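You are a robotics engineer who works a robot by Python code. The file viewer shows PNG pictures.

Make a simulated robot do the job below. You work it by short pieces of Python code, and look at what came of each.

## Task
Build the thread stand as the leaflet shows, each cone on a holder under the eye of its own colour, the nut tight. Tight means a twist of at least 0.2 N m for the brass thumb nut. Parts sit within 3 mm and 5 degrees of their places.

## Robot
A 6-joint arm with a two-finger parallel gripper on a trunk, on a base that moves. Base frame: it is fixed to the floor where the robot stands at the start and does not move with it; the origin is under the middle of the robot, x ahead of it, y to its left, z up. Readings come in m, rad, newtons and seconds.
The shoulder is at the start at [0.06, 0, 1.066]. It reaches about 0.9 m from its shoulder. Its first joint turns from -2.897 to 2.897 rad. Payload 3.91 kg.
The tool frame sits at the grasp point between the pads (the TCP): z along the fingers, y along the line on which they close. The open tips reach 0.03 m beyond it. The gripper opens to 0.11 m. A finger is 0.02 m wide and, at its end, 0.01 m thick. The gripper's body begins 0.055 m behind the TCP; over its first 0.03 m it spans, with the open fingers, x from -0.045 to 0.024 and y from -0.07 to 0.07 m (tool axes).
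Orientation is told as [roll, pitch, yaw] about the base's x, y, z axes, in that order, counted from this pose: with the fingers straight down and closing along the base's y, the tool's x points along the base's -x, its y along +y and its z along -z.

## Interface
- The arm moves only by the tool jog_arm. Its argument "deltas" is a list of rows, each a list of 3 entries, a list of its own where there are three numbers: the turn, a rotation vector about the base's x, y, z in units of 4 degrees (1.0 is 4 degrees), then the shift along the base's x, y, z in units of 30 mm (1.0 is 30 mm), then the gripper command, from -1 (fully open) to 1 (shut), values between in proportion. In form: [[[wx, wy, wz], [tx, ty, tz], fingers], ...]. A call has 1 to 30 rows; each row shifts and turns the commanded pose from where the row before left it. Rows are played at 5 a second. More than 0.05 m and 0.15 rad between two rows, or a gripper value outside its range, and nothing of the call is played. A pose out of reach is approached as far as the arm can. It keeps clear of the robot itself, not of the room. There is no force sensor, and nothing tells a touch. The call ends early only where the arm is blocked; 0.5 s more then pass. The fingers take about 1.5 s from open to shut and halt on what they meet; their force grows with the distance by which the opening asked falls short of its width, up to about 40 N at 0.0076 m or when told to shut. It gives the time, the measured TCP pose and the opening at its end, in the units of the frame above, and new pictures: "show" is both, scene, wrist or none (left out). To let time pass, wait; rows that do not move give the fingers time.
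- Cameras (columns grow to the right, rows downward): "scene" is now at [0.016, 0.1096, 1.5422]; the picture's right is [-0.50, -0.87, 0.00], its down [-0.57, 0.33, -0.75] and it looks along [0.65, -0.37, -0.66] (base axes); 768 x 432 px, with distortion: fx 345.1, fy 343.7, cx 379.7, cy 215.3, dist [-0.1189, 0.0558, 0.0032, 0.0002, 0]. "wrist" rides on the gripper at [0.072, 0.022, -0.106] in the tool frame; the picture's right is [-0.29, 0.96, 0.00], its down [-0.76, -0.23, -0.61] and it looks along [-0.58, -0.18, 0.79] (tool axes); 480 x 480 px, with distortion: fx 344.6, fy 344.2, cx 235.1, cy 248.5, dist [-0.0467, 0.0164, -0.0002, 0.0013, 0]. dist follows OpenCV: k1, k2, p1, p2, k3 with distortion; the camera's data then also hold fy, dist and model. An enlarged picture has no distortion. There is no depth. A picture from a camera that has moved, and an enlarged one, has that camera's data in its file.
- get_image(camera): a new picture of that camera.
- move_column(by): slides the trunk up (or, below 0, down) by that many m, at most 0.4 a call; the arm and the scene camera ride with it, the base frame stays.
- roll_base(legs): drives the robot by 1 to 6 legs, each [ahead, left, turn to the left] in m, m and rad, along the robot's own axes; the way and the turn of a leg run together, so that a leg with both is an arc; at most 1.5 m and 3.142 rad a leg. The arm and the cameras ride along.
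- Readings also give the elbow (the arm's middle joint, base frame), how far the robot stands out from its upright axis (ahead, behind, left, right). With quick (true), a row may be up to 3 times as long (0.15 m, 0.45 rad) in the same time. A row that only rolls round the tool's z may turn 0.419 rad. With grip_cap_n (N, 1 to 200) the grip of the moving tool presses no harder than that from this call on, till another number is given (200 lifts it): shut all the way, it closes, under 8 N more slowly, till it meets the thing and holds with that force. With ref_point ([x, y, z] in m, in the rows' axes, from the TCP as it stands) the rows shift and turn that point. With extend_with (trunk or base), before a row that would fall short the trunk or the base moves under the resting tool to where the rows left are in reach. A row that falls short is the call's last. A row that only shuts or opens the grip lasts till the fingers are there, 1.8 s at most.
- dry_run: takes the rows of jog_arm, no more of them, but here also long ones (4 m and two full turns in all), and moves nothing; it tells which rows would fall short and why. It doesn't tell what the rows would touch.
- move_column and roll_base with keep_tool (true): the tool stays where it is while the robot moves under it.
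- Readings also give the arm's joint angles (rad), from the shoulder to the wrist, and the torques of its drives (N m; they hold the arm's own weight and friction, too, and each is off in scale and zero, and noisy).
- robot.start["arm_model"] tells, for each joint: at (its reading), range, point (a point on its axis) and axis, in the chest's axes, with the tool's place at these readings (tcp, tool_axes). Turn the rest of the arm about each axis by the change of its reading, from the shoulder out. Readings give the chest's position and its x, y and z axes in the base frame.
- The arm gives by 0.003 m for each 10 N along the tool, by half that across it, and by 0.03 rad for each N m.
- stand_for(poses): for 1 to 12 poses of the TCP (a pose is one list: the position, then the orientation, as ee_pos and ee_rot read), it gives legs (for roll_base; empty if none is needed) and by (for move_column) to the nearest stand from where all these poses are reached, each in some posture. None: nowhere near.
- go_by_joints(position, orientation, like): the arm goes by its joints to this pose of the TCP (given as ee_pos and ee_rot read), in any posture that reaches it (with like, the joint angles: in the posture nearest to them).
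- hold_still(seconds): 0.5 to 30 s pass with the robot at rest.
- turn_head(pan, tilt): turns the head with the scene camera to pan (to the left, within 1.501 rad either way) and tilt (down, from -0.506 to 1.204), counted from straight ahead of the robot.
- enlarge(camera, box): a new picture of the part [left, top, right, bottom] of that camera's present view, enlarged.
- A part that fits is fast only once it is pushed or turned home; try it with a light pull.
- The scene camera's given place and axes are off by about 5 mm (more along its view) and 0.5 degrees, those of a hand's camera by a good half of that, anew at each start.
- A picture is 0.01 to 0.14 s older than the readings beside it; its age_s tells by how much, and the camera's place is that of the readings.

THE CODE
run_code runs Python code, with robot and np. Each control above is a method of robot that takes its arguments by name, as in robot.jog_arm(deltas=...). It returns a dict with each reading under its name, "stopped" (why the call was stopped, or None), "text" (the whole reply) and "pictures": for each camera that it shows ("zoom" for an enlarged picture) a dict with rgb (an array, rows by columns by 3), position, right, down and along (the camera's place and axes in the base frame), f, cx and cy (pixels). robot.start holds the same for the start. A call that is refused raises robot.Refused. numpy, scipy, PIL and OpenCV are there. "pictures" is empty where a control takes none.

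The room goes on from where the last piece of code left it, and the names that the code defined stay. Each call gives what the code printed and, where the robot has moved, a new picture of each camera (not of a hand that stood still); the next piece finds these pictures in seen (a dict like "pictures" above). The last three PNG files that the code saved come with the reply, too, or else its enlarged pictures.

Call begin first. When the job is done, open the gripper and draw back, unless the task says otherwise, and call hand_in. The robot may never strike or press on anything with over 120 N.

Request:
begin()

```text
The code runs in /workdir/runs/start0.
clock: 0.0
ee_pos: [0.3586, -0.2771, 1.092]
ee_rot: [0.001, -0.001, 0.001]
width: 0.1101
joint angles: [0.749, 0.337, 0.0, 1.515, 0.0, 1.29, -0.749]
joint torques: [-1.71, -12.08, -0.17, -7.21, -0.06, -0.12, -0.07]
elbow: [0.1244, -0.0615, 1.4195]
trunk travel left (down, up): [-0.506, 0.084]
robot x, y, heading: [0.0038, 0.0028, -0.002]
stands out: [0.413, 0.296, 0.296, 0.347]
chest position: [0.0002, -0.0008, 1.065]
chest axes: [[1.0, 0.0, -0.0003], [0.0, 1.0, 0.0001], [0.0003, -0.0001, 1.0]]
head pan, tilt: [-0.518, 0.719]
at 0 s; pictures: scene, wrist
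```

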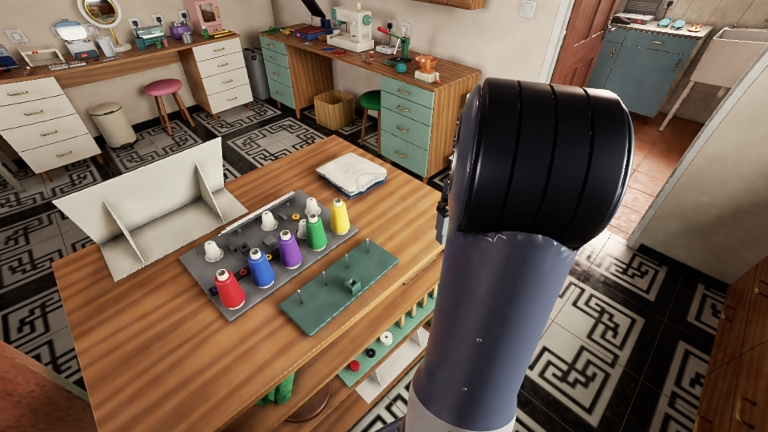

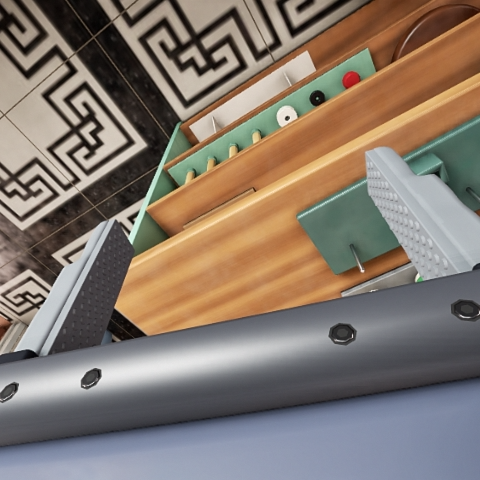

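```python
print(robot.start.keys())
print(robot.start['arm_model'])
print({k:v for k,v in robot.start['pictures']['scene'].items() if k!='rgb'})
r=robot.enlarge(camera='scene',box=[170,170,410,350])
print({k:v for k,v in r['pictures']['zoom'].items() if k!='rgb'})
print(r['text'])
r=robot.enlarge(camera='scene',box=[40,130,260,290])
```

```text
dict_keys(['stopped', 'text', 'clock', 'ee_pos', 'ee_rot', 'width', 'joint angles', 'joint torques', 'elbow', 'trunk travel left (down, up)', 'robot x, y, heading', 'stands out', 'chest position', 'chest axes', 'head pan, tilt', 'pictures', 'arm_model'])
{'at': [0.74944, 0.33685, 0.0, 1.51442, 0.0, 1.29015, -0.74927], 'range': [[-2.86234, 2.86234], [-1.46608, 2.05949], [0.0, 0.0], [0.03491, 2.6529], [-2.86234, 2.86234], [-2.00713, 2.00713], [-3.00197, 3.00197]], 'point': [[0.0597, 0.0001, -0.1655], [0.0597, 0.0001, 0.0002], [0.0861, -0.0245, 0.1033], [0.1269, -0.0625, 0.3537], [0.1965, -0.1272, 0.2951], [0.3573, -0.2768, 0.2319], [0.3573, -0.2768, 0.1619]], 'axis': [[0.0003, -0.0001, -1.0], [0.6812, 0.7321, 0.0001], [0.0, 0.0, 0.0], [0.6812, 0.7321, 0.0001], [0.7036, -0.6546, -0.2766], [0.6812, 0.7321, 0.0001], [0.0003, -0.0002, -1.0]], 'slides': [False, False, False, False, False, False, False], 'tcp': [0.3573, -0.2768, 0.0269], 'tool_axes': [[-1.0, 0.0, -0.0003], [0.0, 1.0, -0.0002], [0.0003, -0.0002, -1.0]]}
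{'position': array([0.016 , 0.1096, 1.5422]), 'right': array([-4.953e-01, -8.687e-01,  1.000e-04]), 'down': array([-0.5721,  0.3261, -0.7526]), 'along': array([ 0.6538, -0.3728, -0.6585]), 'f': 345.1, 'cx': 379.7, 'cy': 215.3, 'fy': 343.7, 'dist': array([-0.1189,  0.0558,  0.0032,  0.0002,  0.    ]), 'model': 'radial', 'age_s': 0.021}
{'position': array([0.016 , 0.1096, 1.5422]), 'right': array([-4.953e-01, -8.687e-01,  1.000e-04]), 'down': array([-0.5721,  0.3261, -0.7526]), 'along': array([ 0.6538, -0.3728, -0.6585]), 'f': 793.6, 'cx': 601.7, 'cy': 110.1, 'age_s': 0.021}
2.30 times; it has an f, cx and cy of its own
at 0 s; pictures: 002_zoom.png, 003_zoom.png
```

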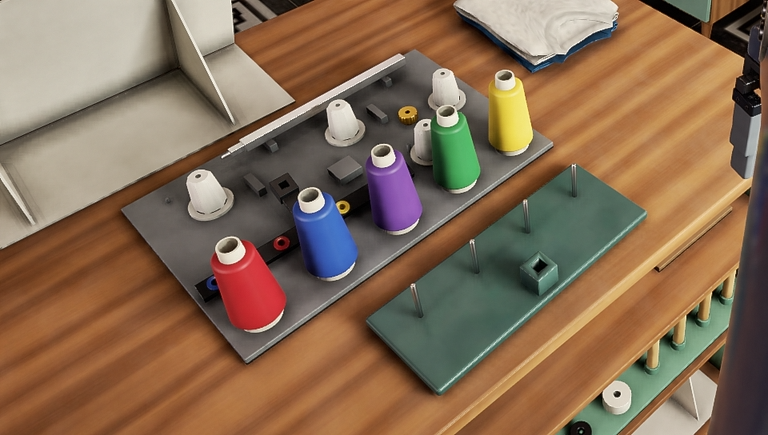

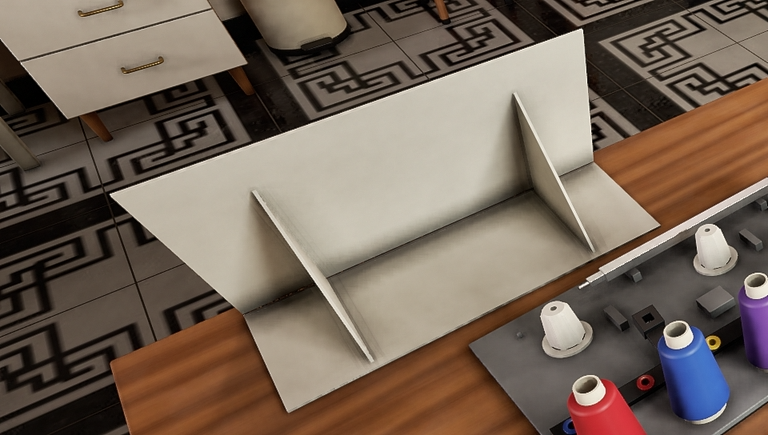

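```python
import cv2, json
from PIL import Image
from scipy.spatial.transform import Rotation as Rot
def save(p,name):
    Image.fromarray(p['rgb'] if isinstance(p,dict) else p).save(name)
def ray(p,u,v):
    fy=p.get('fy',p['f'])
    if 'dist' in p and p['dist'] is not None:
        K=np.array([[p['f'],0,p['cx']],[0,fy,p['cy']],[0,0,1]])
        n=cv2.undistortPointsIter(np.array([[[u,v]]],float),K,np.array(p['dist'],float),None,None,(3,100,1e-9))[0,0]
    else: n=[(u-p['cx'])/p['f'],(v-p['cy'])/fy]
    d=np.array(p['along'])+n[0]*np.array(p['right'])+n[1]*np.array(p['down'])
    return np.array(p['position']),d/np.linalg.norm(d)
def onz(p,u,v,z):
    o,d=ray(p,u,v); return o+d*(z-o[2])/d[2]
def proj(p,X):
    X=np.atleast_2d(np.array(X,float))-np.array(p['position'])
    c=np.stack([X@p['right'],X@p['down'],X@p['along']],1)
    K=np.array([[p['f'],0,p['cx']],[0,p.get('fy',p['f']),p['cy']],[0,0,1]])
    return cv2.projectPoints(c,np.zeros(3),np.zeros(3),K,np.array(p.get('dist',np.zeros(5)),float))[0][:,0]
def tri(obs):
    A=np.zeros((3,3));b=np.zeros(3);rs=[]
    for p,u,v in obs:
        o,d=ray(p,u,v);M=np.eye(3)-np.outer(d,d);A+=M;b+=M@o;rs.append((o,M))
    X=np.linalg.solve(A,b)
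    return X,[round(float(np.linalg.norm(M@(X-o))),4) for o,M in rs]
S0=robot.start['pictures']['scene'];W0=robot.start['pictures']['wrist']
print(tri([(S0,399,260),(W0,297,215)]), tri([(S0,368,239),(W0,362,271)]))
ims=[]
for pan,tilt in [(1.2,0.6),(0.4,0.6),(-1.3,0.6)]:
    r=robot.turn_head(pan=pan,tilt=tilt); save(r['pictures']['scene'],f'look{len(ims)}.png'); ims.append(r['pictures']['scene'])
```

```text
(array([ 0.53061942, -0.24639185,  0.83054571]), [0.0035, 0.0035]) (array([ 0.59722564, -0.186627  ,  0.8837758 ]), [0.0028, 0.0028])
at 6 s; pictures: scene, wrist, look0.png, look1.png, look2.png
```

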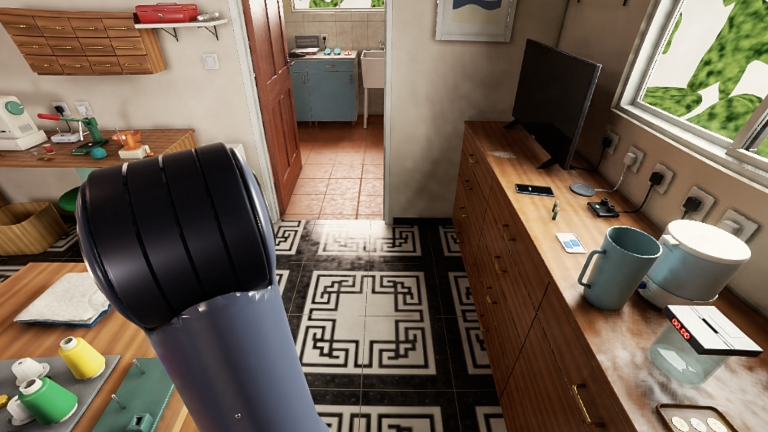

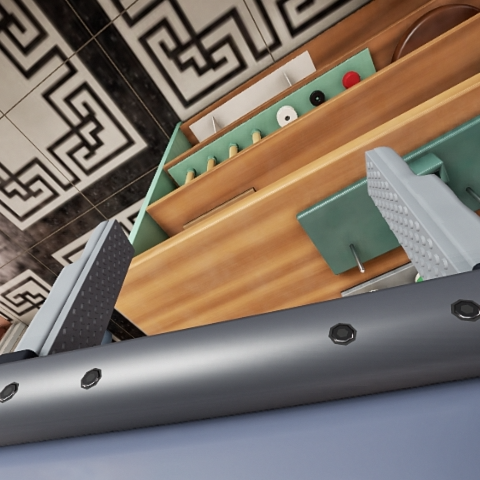

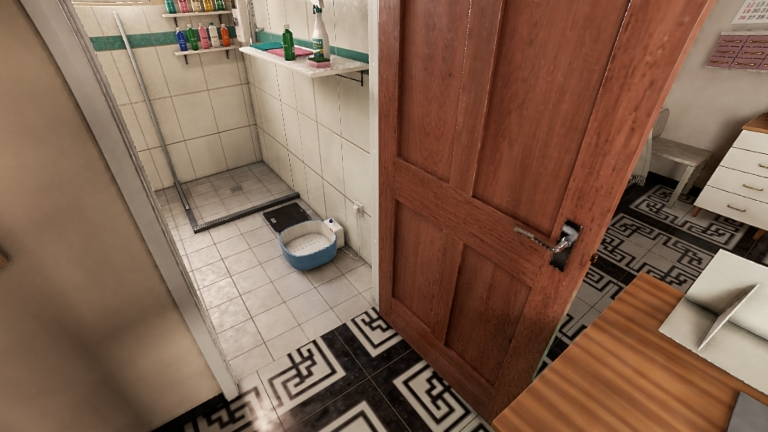

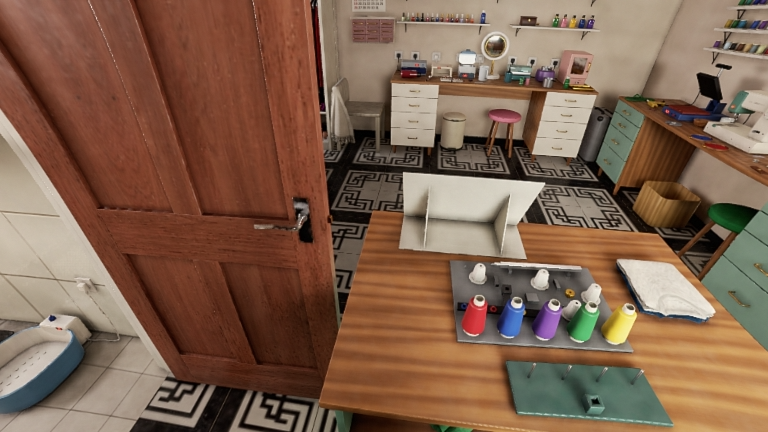

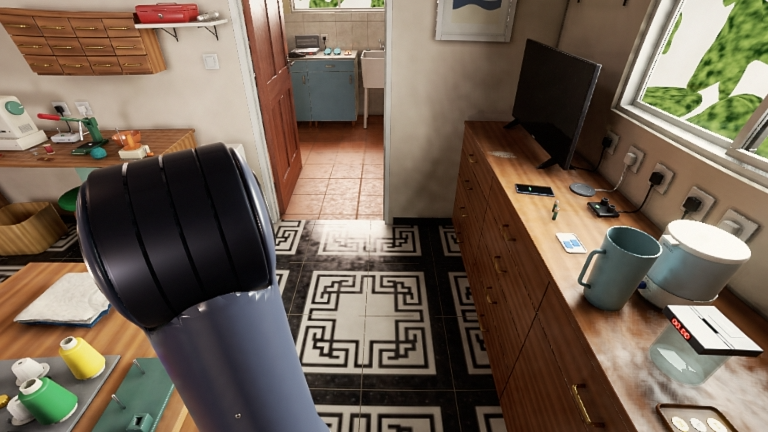

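```python
L1,L2=ims[1],ims[2]
zt=0.82
for n,p,u,v in [('tbl near-left',L1,320,404),('tbl far-left',L1,372,211),('tbl far-right',L1,657,233),('tbl far-right S0',S0,335,135),('tbl far-left S0',S0,52,264),('tbl near-right W',W0,131,258),
   ('leaf base',L1,400,249),('leaf base',L1,527,259),('plate',L1,505,362),('plate',L1,642,368),('plate',L1,673,425),('plate',L1,516,414)]:
    print(n,onz(p,u,v,zt).round(3))
for n,p,u,v in [('desk foot',S0,427,184),('desk foot',S0,381,162),('basket',S0,335,131),('basket',S0,355,120),('stool',S0,361,143),('desk2',S0,299,120),('white dr',S0,218,119),('stool pink',S0,172,136),('stool pink',S0,195,127),('bin',S0,125,148),('white dr L',S0,103,165),
  ('door frame',L2,281,221),('door frame',L2,388,225),('sideboard',L2,453,222),('sideboard',L2,505,425),('door bottom',L1,322,400)]:
    print(n,onz(p,u,v,0).round(3))
r=robot.turn_head(pan=-0.9,tilt=0.9); save(r['pictures']['scene'],'look0.png')
r=robot.turn_head(pan=-1.5,tilt=1.1); save(r['pictures']['scene'],'look1.png')
```

```text
tbl near-left [0.306 0.445 0.82 ]
tbl far-left [1.026 0.643 0.82 ]
tbl far-right [ 1.307 -0.384  0.82 ]
tbl far-right S0 [ 1.299 -0.395  0.82 ]
tbl far-left S0 [1.021 0.631 0.82 ]
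tbl near-right W [ 0.536 -0.485  0.82 ]
leaf base [0.855 0.467 0.82 ]
leaf base [0.965 0.069 0.82 ]
plate [0.56  0.093 0.82 ]
plate [ 0.664 -0.216  0.82 ]
plate [ 0.544 -0.247  0.82 ]
plate [0.443 0.056 0.82 ]
desk foot [ 1.685 -1.256  0.   ]
desk foot [ 2.127 -1.107  0.   ]
basket [ 2.83  -1.002  0.   ]
basket [ 2.948 -1.275  0.   ]
stool [ 2.495 -1.11   0.   ]
desk2 [ 3.244 -0.784  0.   ]
white dr [ 3.739 -0.052  0.   ]
stool pink [3.598 0.418 0.   ]
stool pink [3.678 0.189 0.   ]
bin [3.59  0.842 0.   ]
white dr L [3.35  1.013 0.   ]
door frame [ 1.298 -1.837  0.   ]
door frame [ 0.476 -2.011  0.   ]
sideboard [-2.000e-03 -2.185e+00  0.000e+00]
sideboard [-0.379 -0.719  0.   ]
door bottom [0.641 0.733 0.   ]
at 8 s; pictures: scene, wrist, look0.png, look1.png
```

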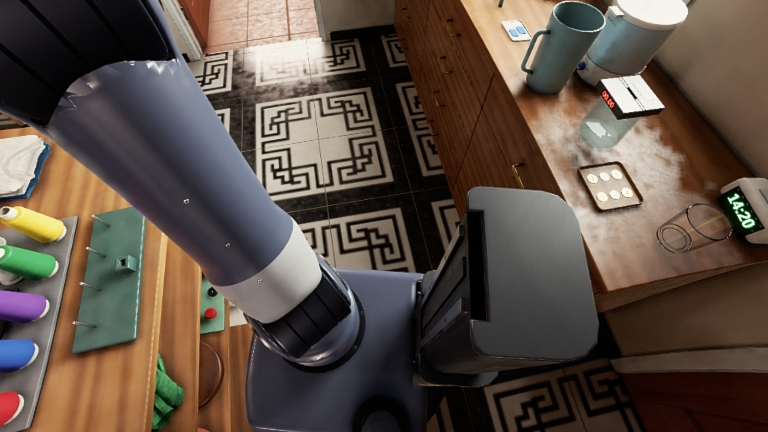

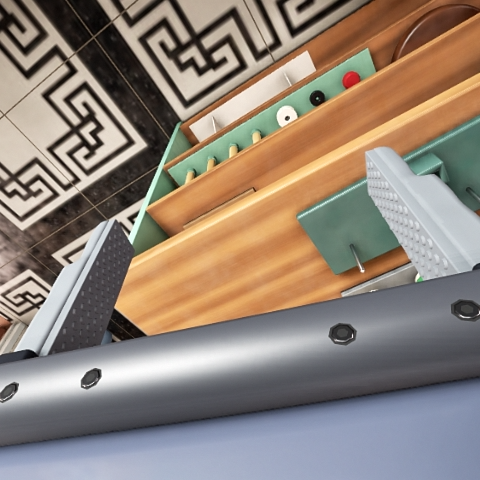

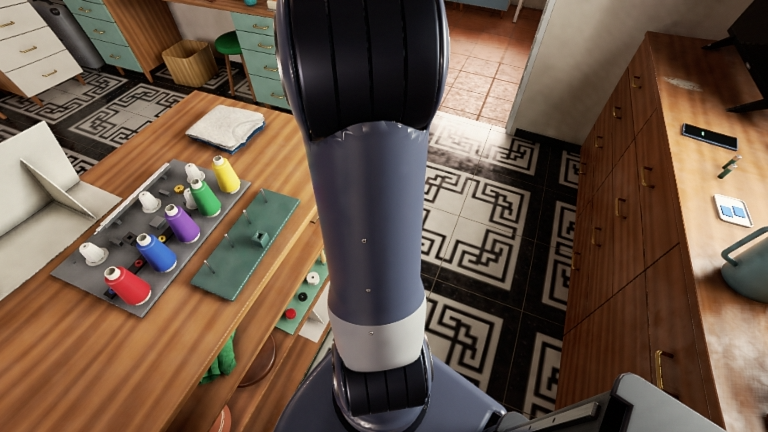

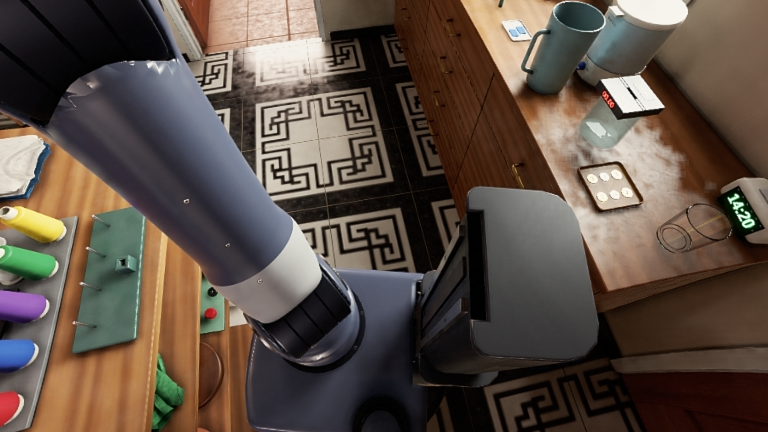

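```python
TH=0.262
U=np.array([np.cos(TH),np.sin(TH),0]);V=np.array([-np.sin(TH),np.cos(TH),0]);Z=np.array([0,0,1.])
def uv(X): X=np.array(X); return np.array([X@U,X@V,X[...,2]]).T
robot.turn_head(pan=0.1,tilt=0.75)
r=robot.roll_base(legs=[[-0.04,0,0],[0,0,TH],[0,-1.15,0]])
print(r['text'])
```

```text
clock: 17.8
ee_pos: [0.7116, -1.2548, 1.0923]
ee_rot: [0.001, 0.0, 0.309]
width: 0.1101
joint angles: [0.749, 0.337, 0.0, 1.515, 0.0, 1.29, -0.749]
joint torques: [-2.11, -12.24, -0.25, -7.16, -0.15, -0.06, -0.07]
elbow: [0.4275, -1.1198, 1.4185]
trunk travel left (down, up): [-0.506, 0.084]
robot x, y, heading: [0.2893, -1.0996, 0.309]
stands out: [0.413, 0.296, 0.296, 0.347]
chest position: [0.2866, -1.101, 1.0651]
chest axes: [[0.9519, 0.3064, -0.0003], [-0.3064, 0.9519, 0.0], [0.0003, 0.0001, 1.0]]
head pan, tilt: [0.098, 0.752]
at 18 s; pictures: scene, wrist
```

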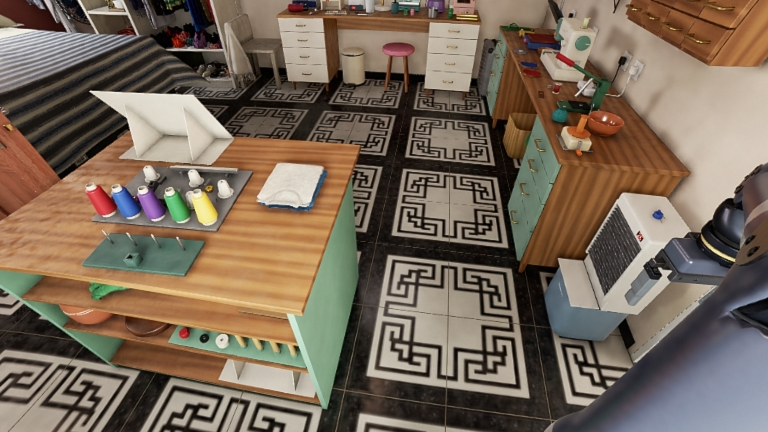

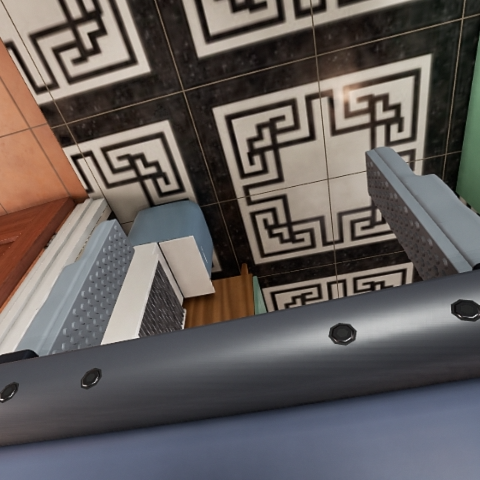

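```python
p=seen['scene']
for n,u,v,z in [('tbl',303,313,.82),('tbl',360,146,.82),('tbl foot',326,408,0),('desk foot',521,272,0),('box',556,338,0),('desk2',493,122,0),('basket',508,158,0)]:
    print(n,uv(onz(p,u,v,z)).round(3))
def state(): 
    return robot.jog_arm(deltas=[[[0,0,0],[0,0,0],G[0]]])
G=[-1]
last=r
def base_to(u,v,h,turn_first=True):
    global last
    x,y,th=last['robot x, y, heading']
    T=u*U+v*V; d=T[:2]-np.array([x,y]); H=h+TH
    dth=(H-th+np.pi)%(2*np.pi)-np.pi
    if turn_first:
        c,s=np.cos(H),np.sin(H); legs=[[0,0,dth],[c*d[0]+s*d[1],-s*d[0]+c*d[1],0]]
    else:
        c,s=np.cos(th),np.sin(th); legs=[[c*d[0]+s*d[1],-s*d[0]+c*d[1],0],[0,0,dth]]
    legs=[[float(a) for a in l] for l in legs if np.abs(l).max()>0.004]
    last=robot.roll_base(legs=legs)
    x,y,th=last['robot x, y, heading']
    print('base',uv([x,y,0]).round(3),round(th-TH,3),last['stopped'])
    return last
base_to(0.8,-1.15,0)
```

```text
tbl [ 0.408 -0.732  0.82 ]
tbl [ 1.155 -0.726  0.82 ]
tbl foot [ 0.439 -0.684  0.   ]
desk foot [ 1.291 -1.592  0.   ]
box [ 0.899 -1.709  0.   ]
desk2 [ 3.088 -1.606  0.   ]
basket [ 2.472 -1.665  0.   ]
base [ 0.8   -1.145  0.   ] 0.006 None
at 22 s; pictures: scene, wrist
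```

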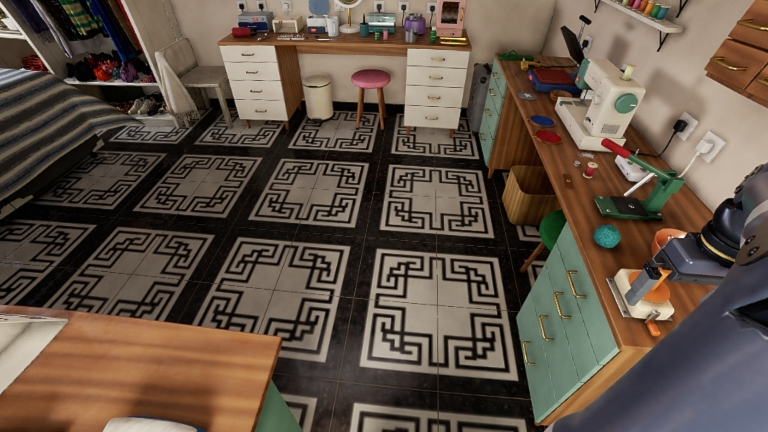

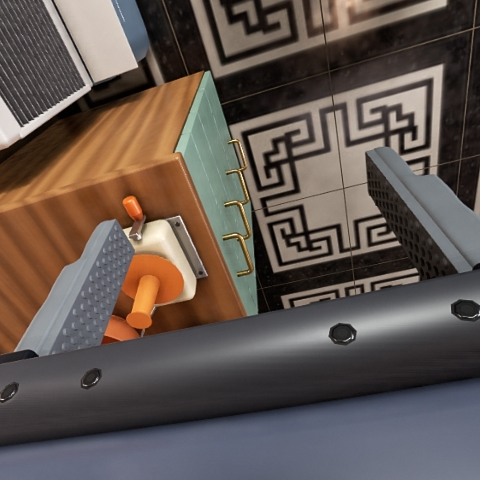

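```python
base_to(1.8,-1.1,0)
base_to(1.85,-0.7,0)
base_to(1.85,-0.1,np.pi/2,turn_first=False)
last=robot.turn_head(pan=1.45,tilt=0.65)
```

```text
base [ 1.818 -1.105  0.   ] -0.008 None
base [ 1.842 -0.712  0.   ] -0.001 None
base [ 1.849 -0.086  0.   ] 1.57 None
at 40 s; pictures: scene, wrist
```

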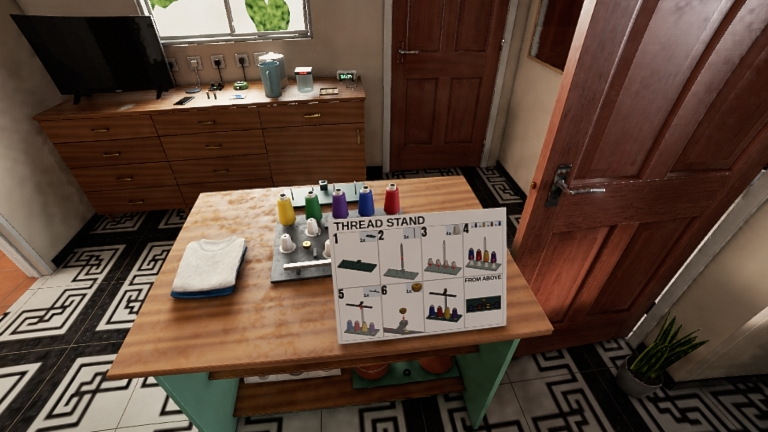

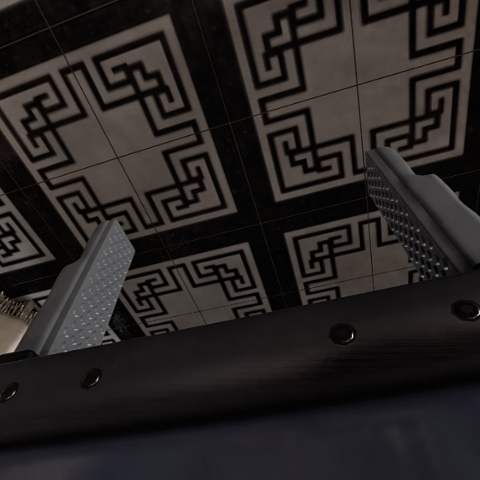

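```python
base_to(1.7,-0.02,np.pi/2)
last=robot.move_column(by=-0.25)
last=robot.turn_head(pan=1.5,tilt=0.55)
```

```text
base [ 1.704 -0.024  0.   ] 1.569 None
at 46 s; pictures: scene, wrist
```

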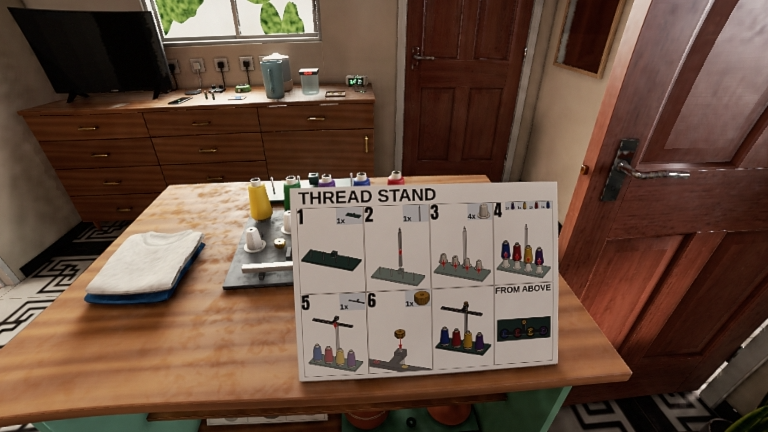

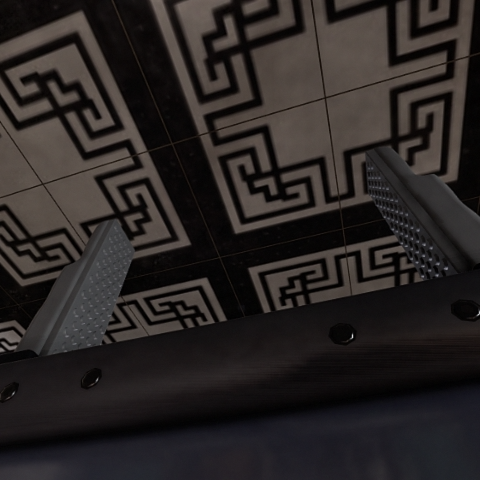

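```python
def zoom(box,name=None,cam='scene'):
    p=robot.enlarge(camera=cam,box=[int(b) for b in box])['pictures']['zoom']
    if name: save(p,name)
    return p
def up(p,k=2): return cv2.resize(p['rgb'],None,fx=k,fy=k,interpolation=cv2.INTER_CUBIC)
a=zoom([290,175,565,385]); save(up(a),'a.png')
a=zoom([295,200,435,295]); save(up(a),'b.png')
a=zoom([425,195,565,290]); save(up(a),'c.png')
```

```text
at 46 s; pictures: a.png, b.png, c.png
```

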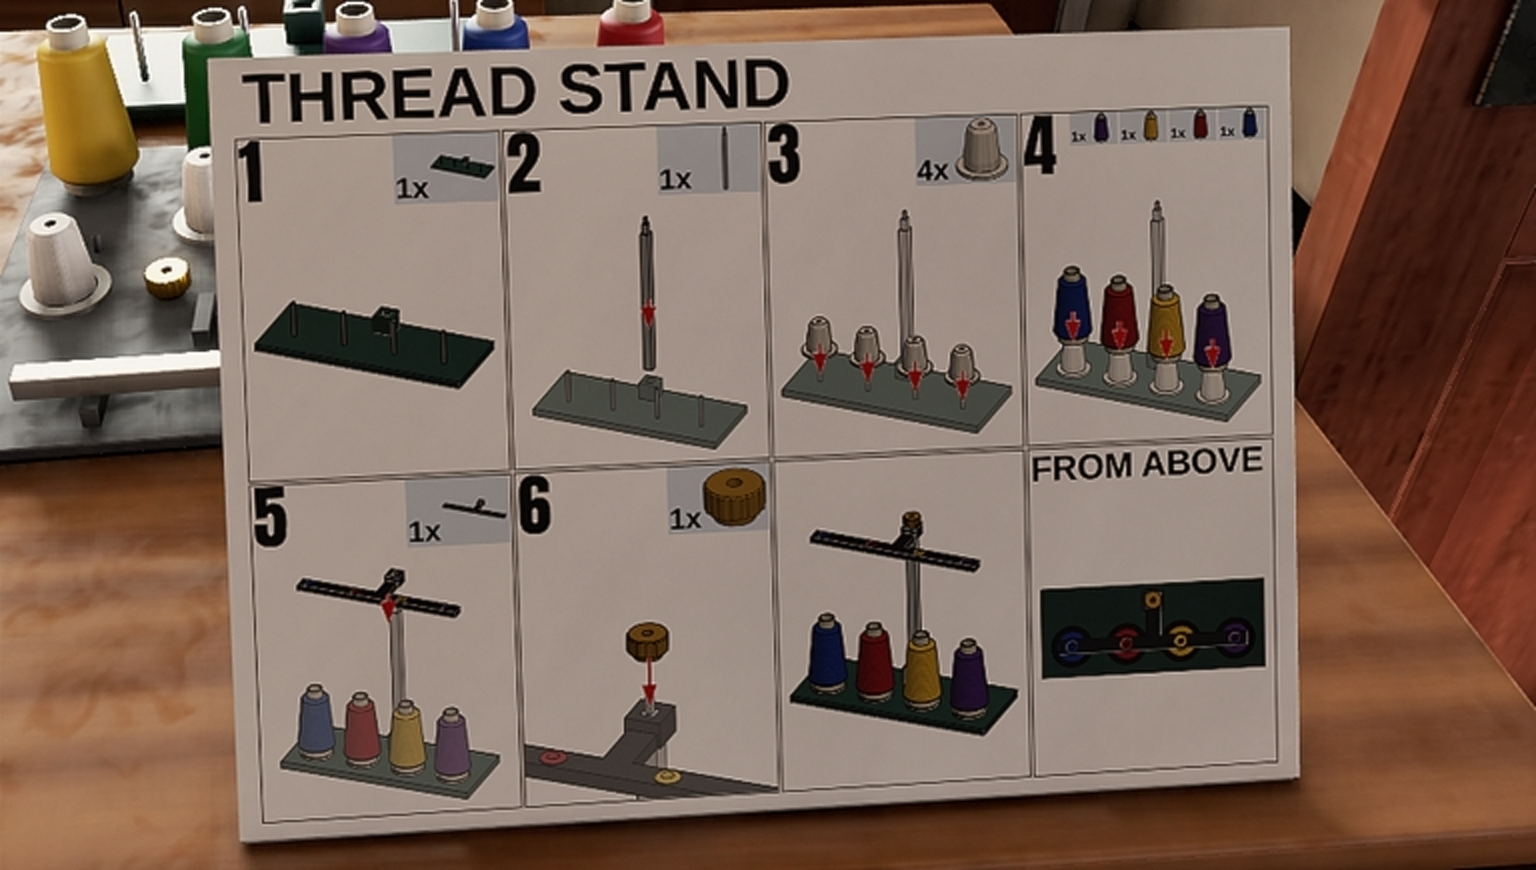

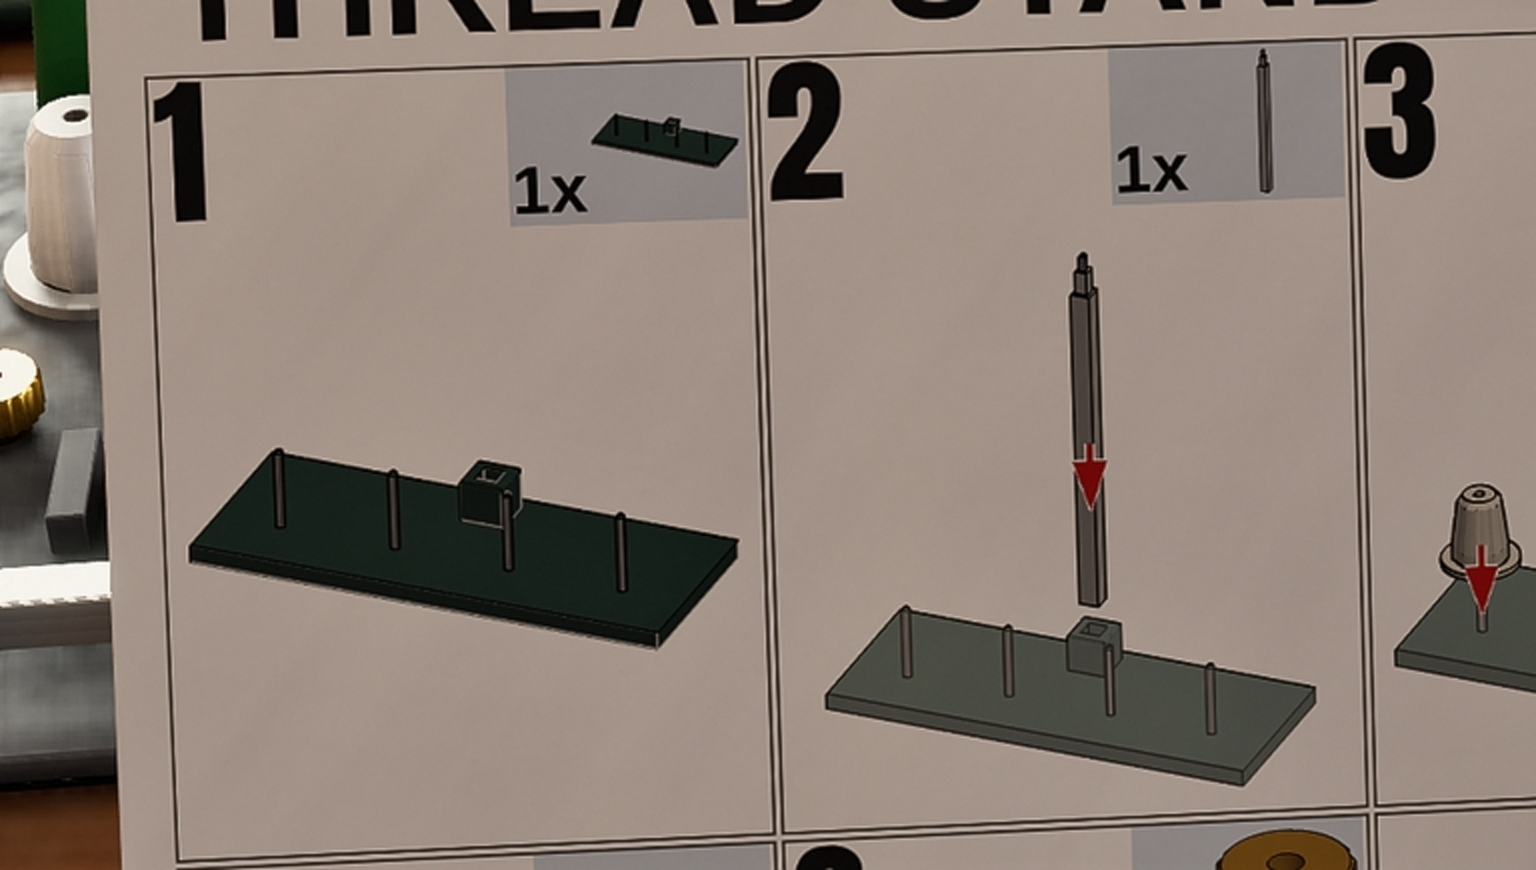

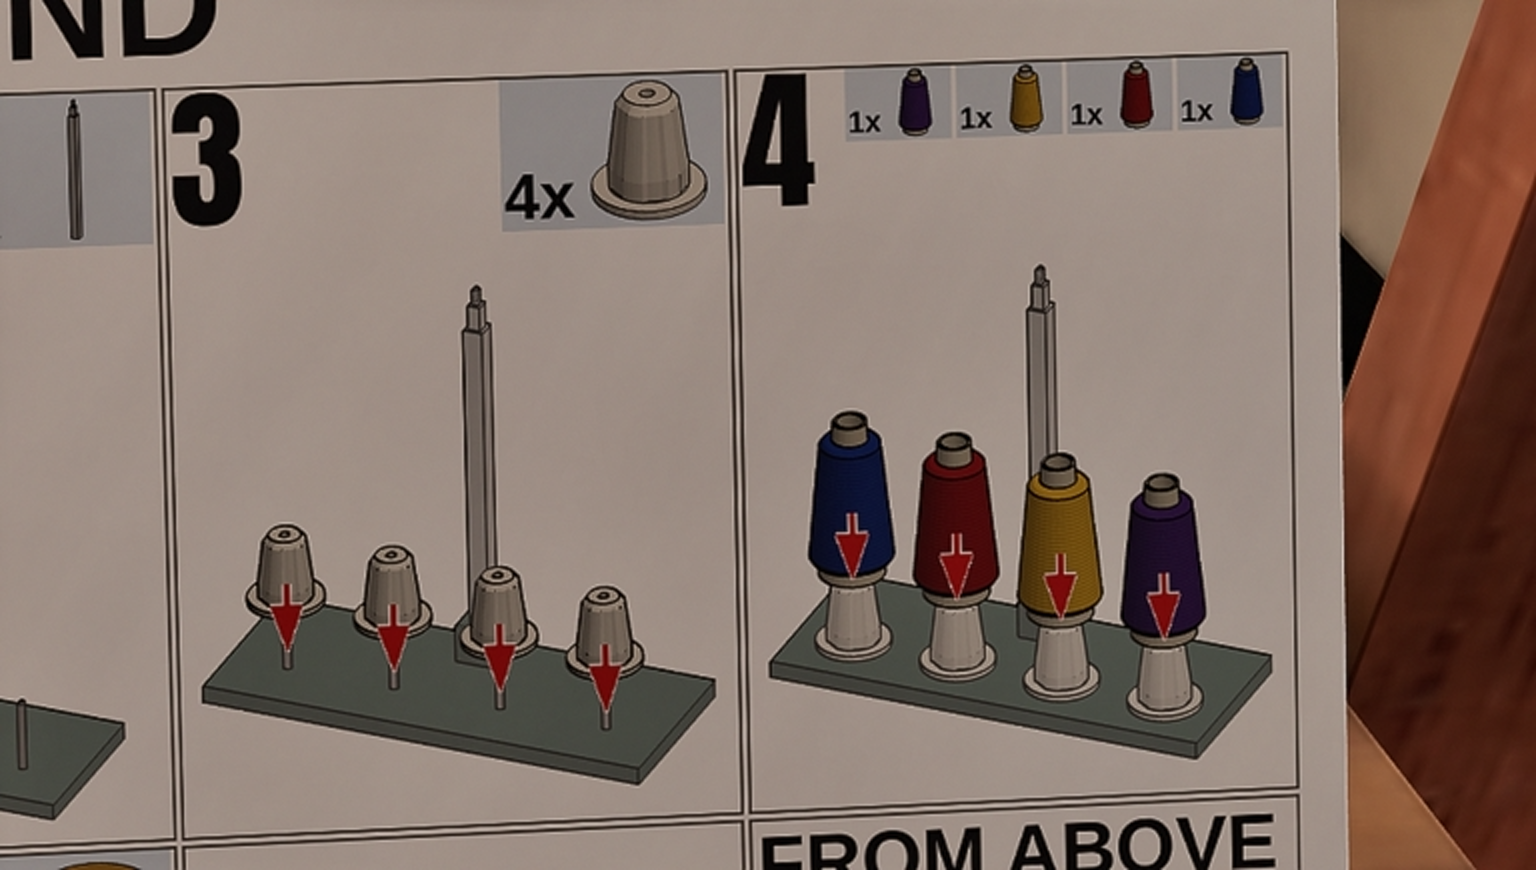

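```python
a=zoom([295,288,435,383]); save(up(a),'a.png')
a=zoom([425,280,565,375]); save(up(a),'b.png')
a=zoom([485,305,565,350]); save(up(a),'c.png')
```

```text
at 46 s; pictures: a.png, b.png, c.png
```

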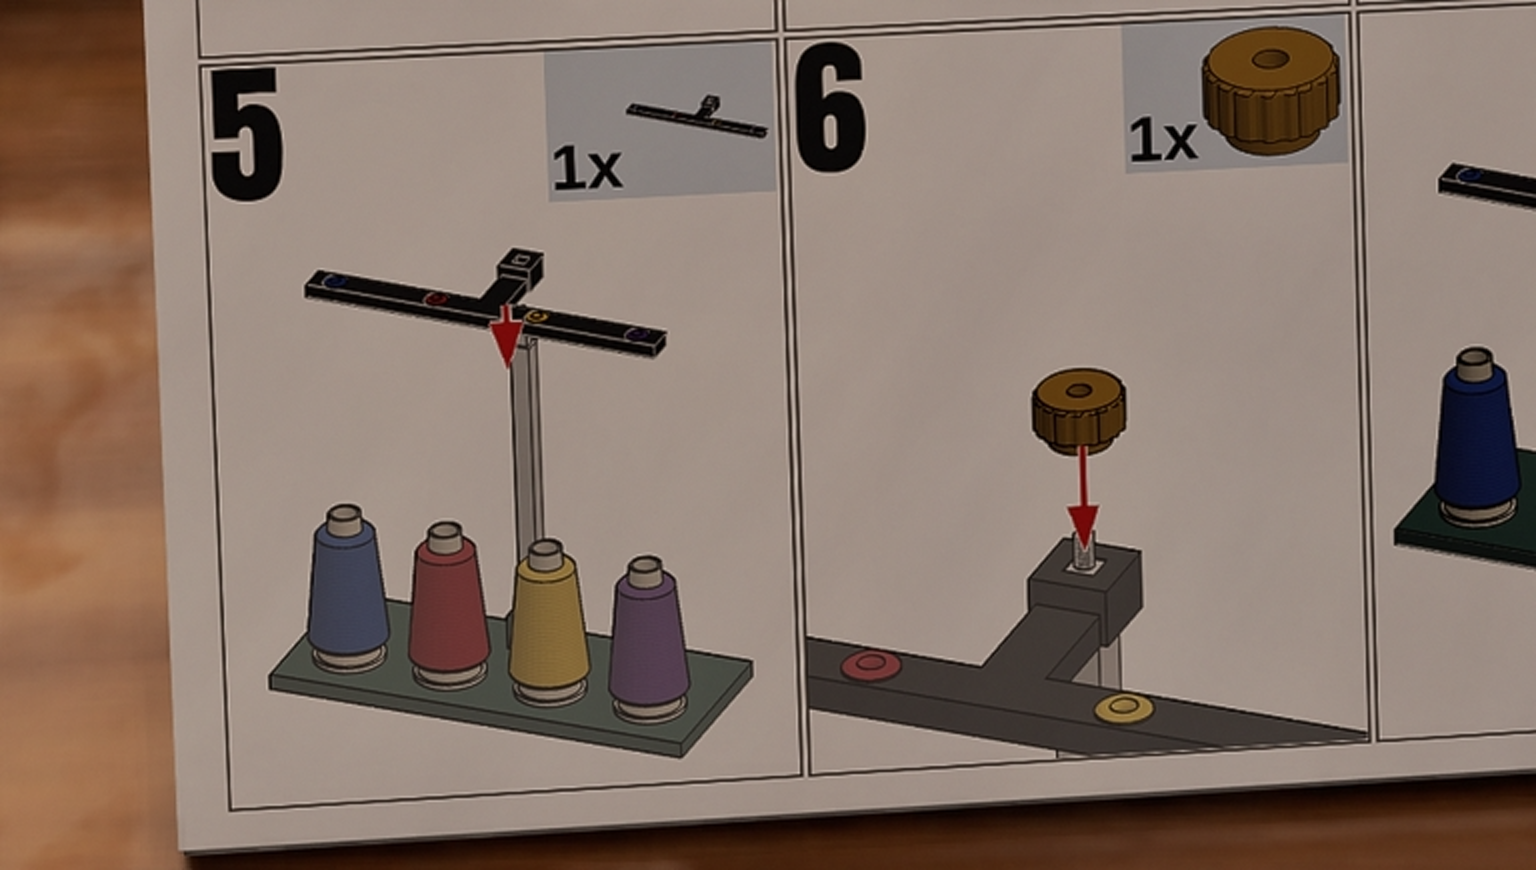

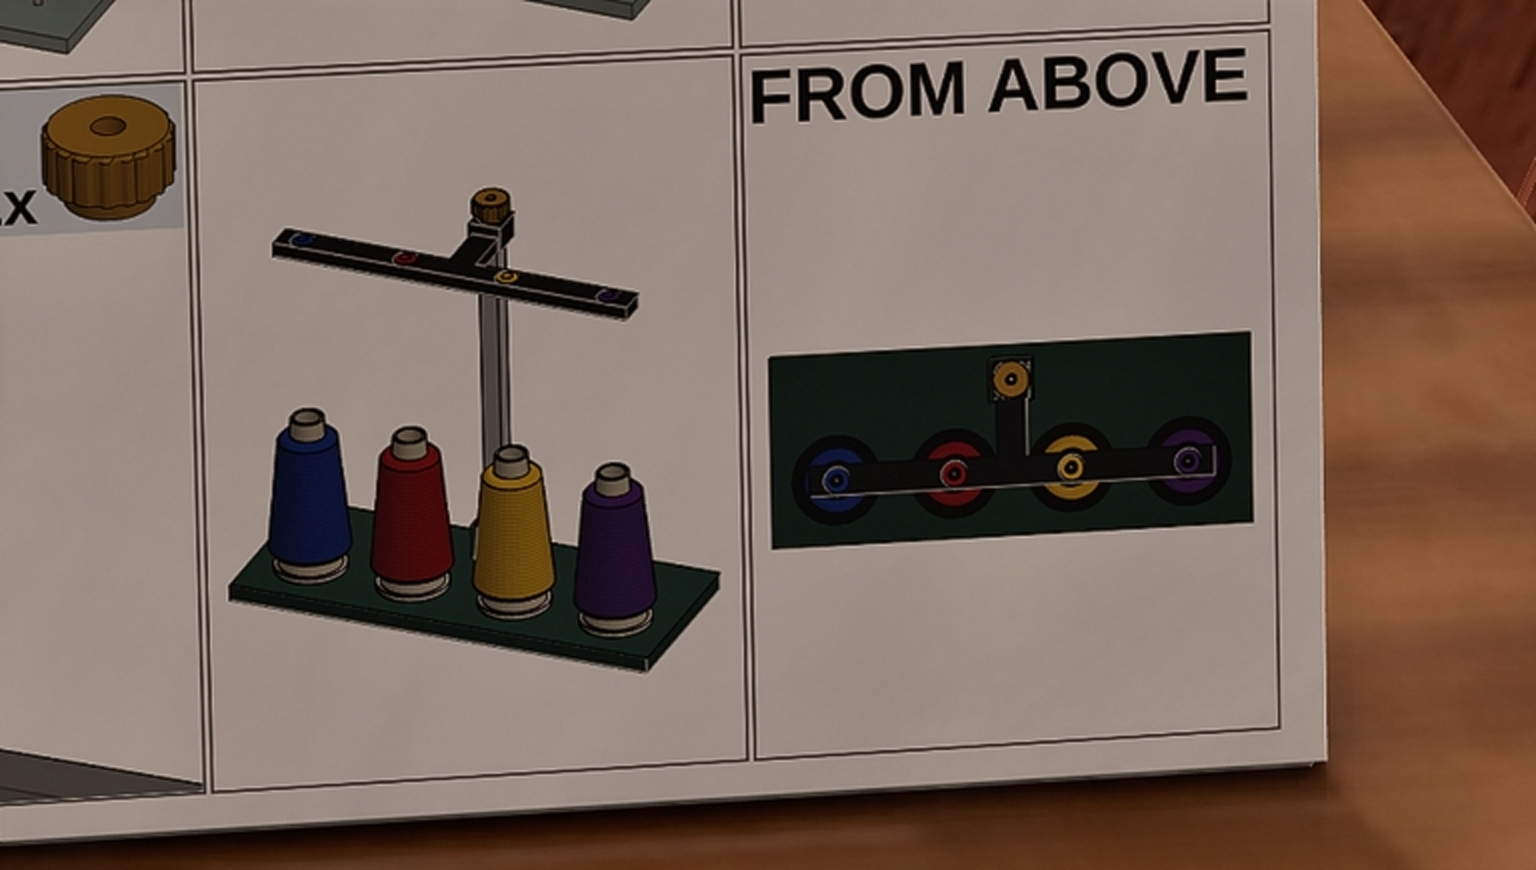

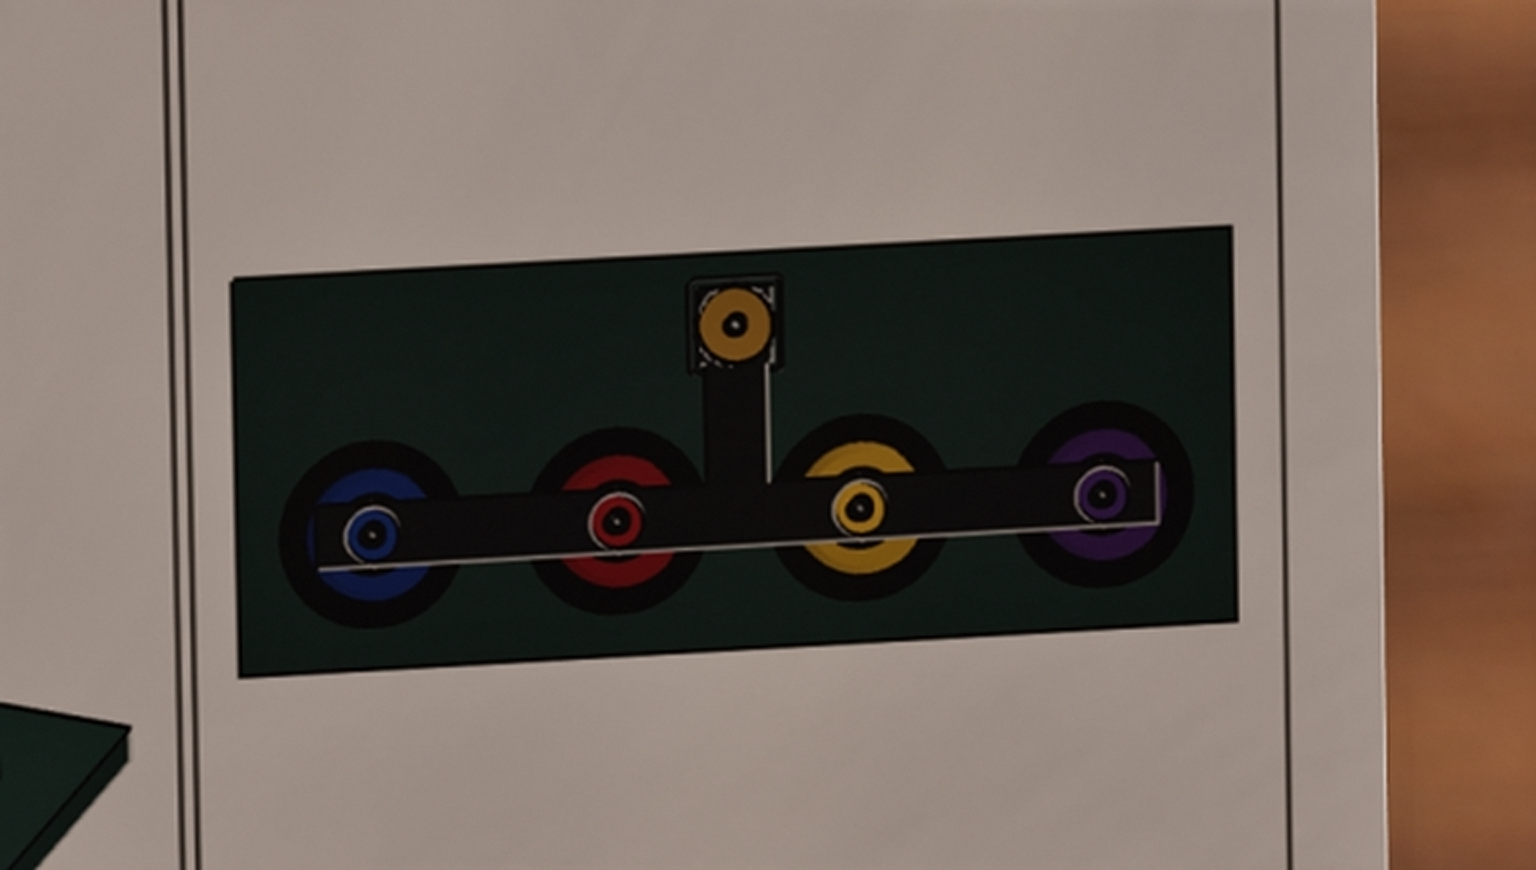

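```python
last=robot.move_column(by=0.25)
base_to(1.7,-0.55,np.pi/2)
last=robot.turn_head(pan=1.15,tilt=0.7)
```

```text
base [ 1.705 -0.56   0.   ] 1.578 None
at 54 s; pictures: scene, wrist
```

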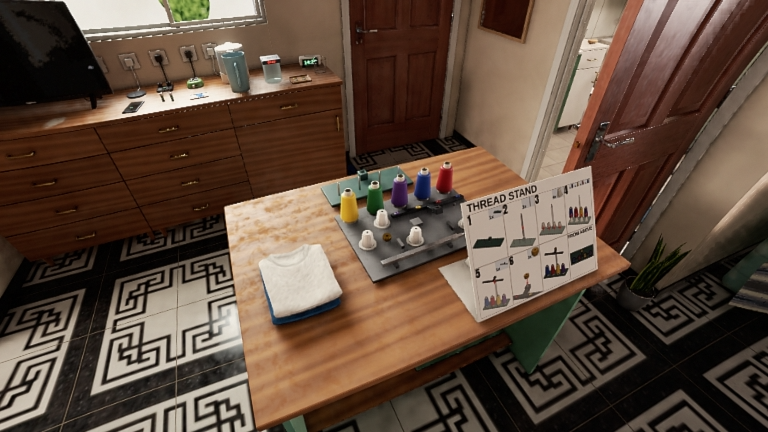

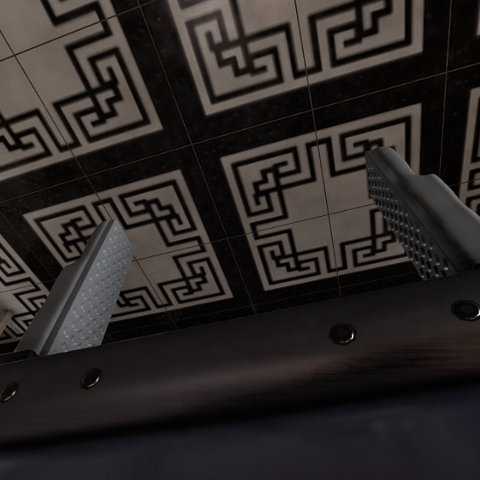

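```python
F1=zoom([330,190,480,285]); save(up(F1),'a.png')
F2=zoom([315,150,465,235]); save(up(F2),'b.png')
base_to(1.85,-0.75,0,turn_first=False)
base_to(1.8,-1.15,0)
last=robot.turn_head(pan=1.5,tilt=0.9)
```

```text
base [ 1.851 -0.752  0.   ] -0.017 None
base [ 1.796 -1.145  0.   ] 0.005 None
at 64 s; pictures: scene, wrist, a.png, b.png
```

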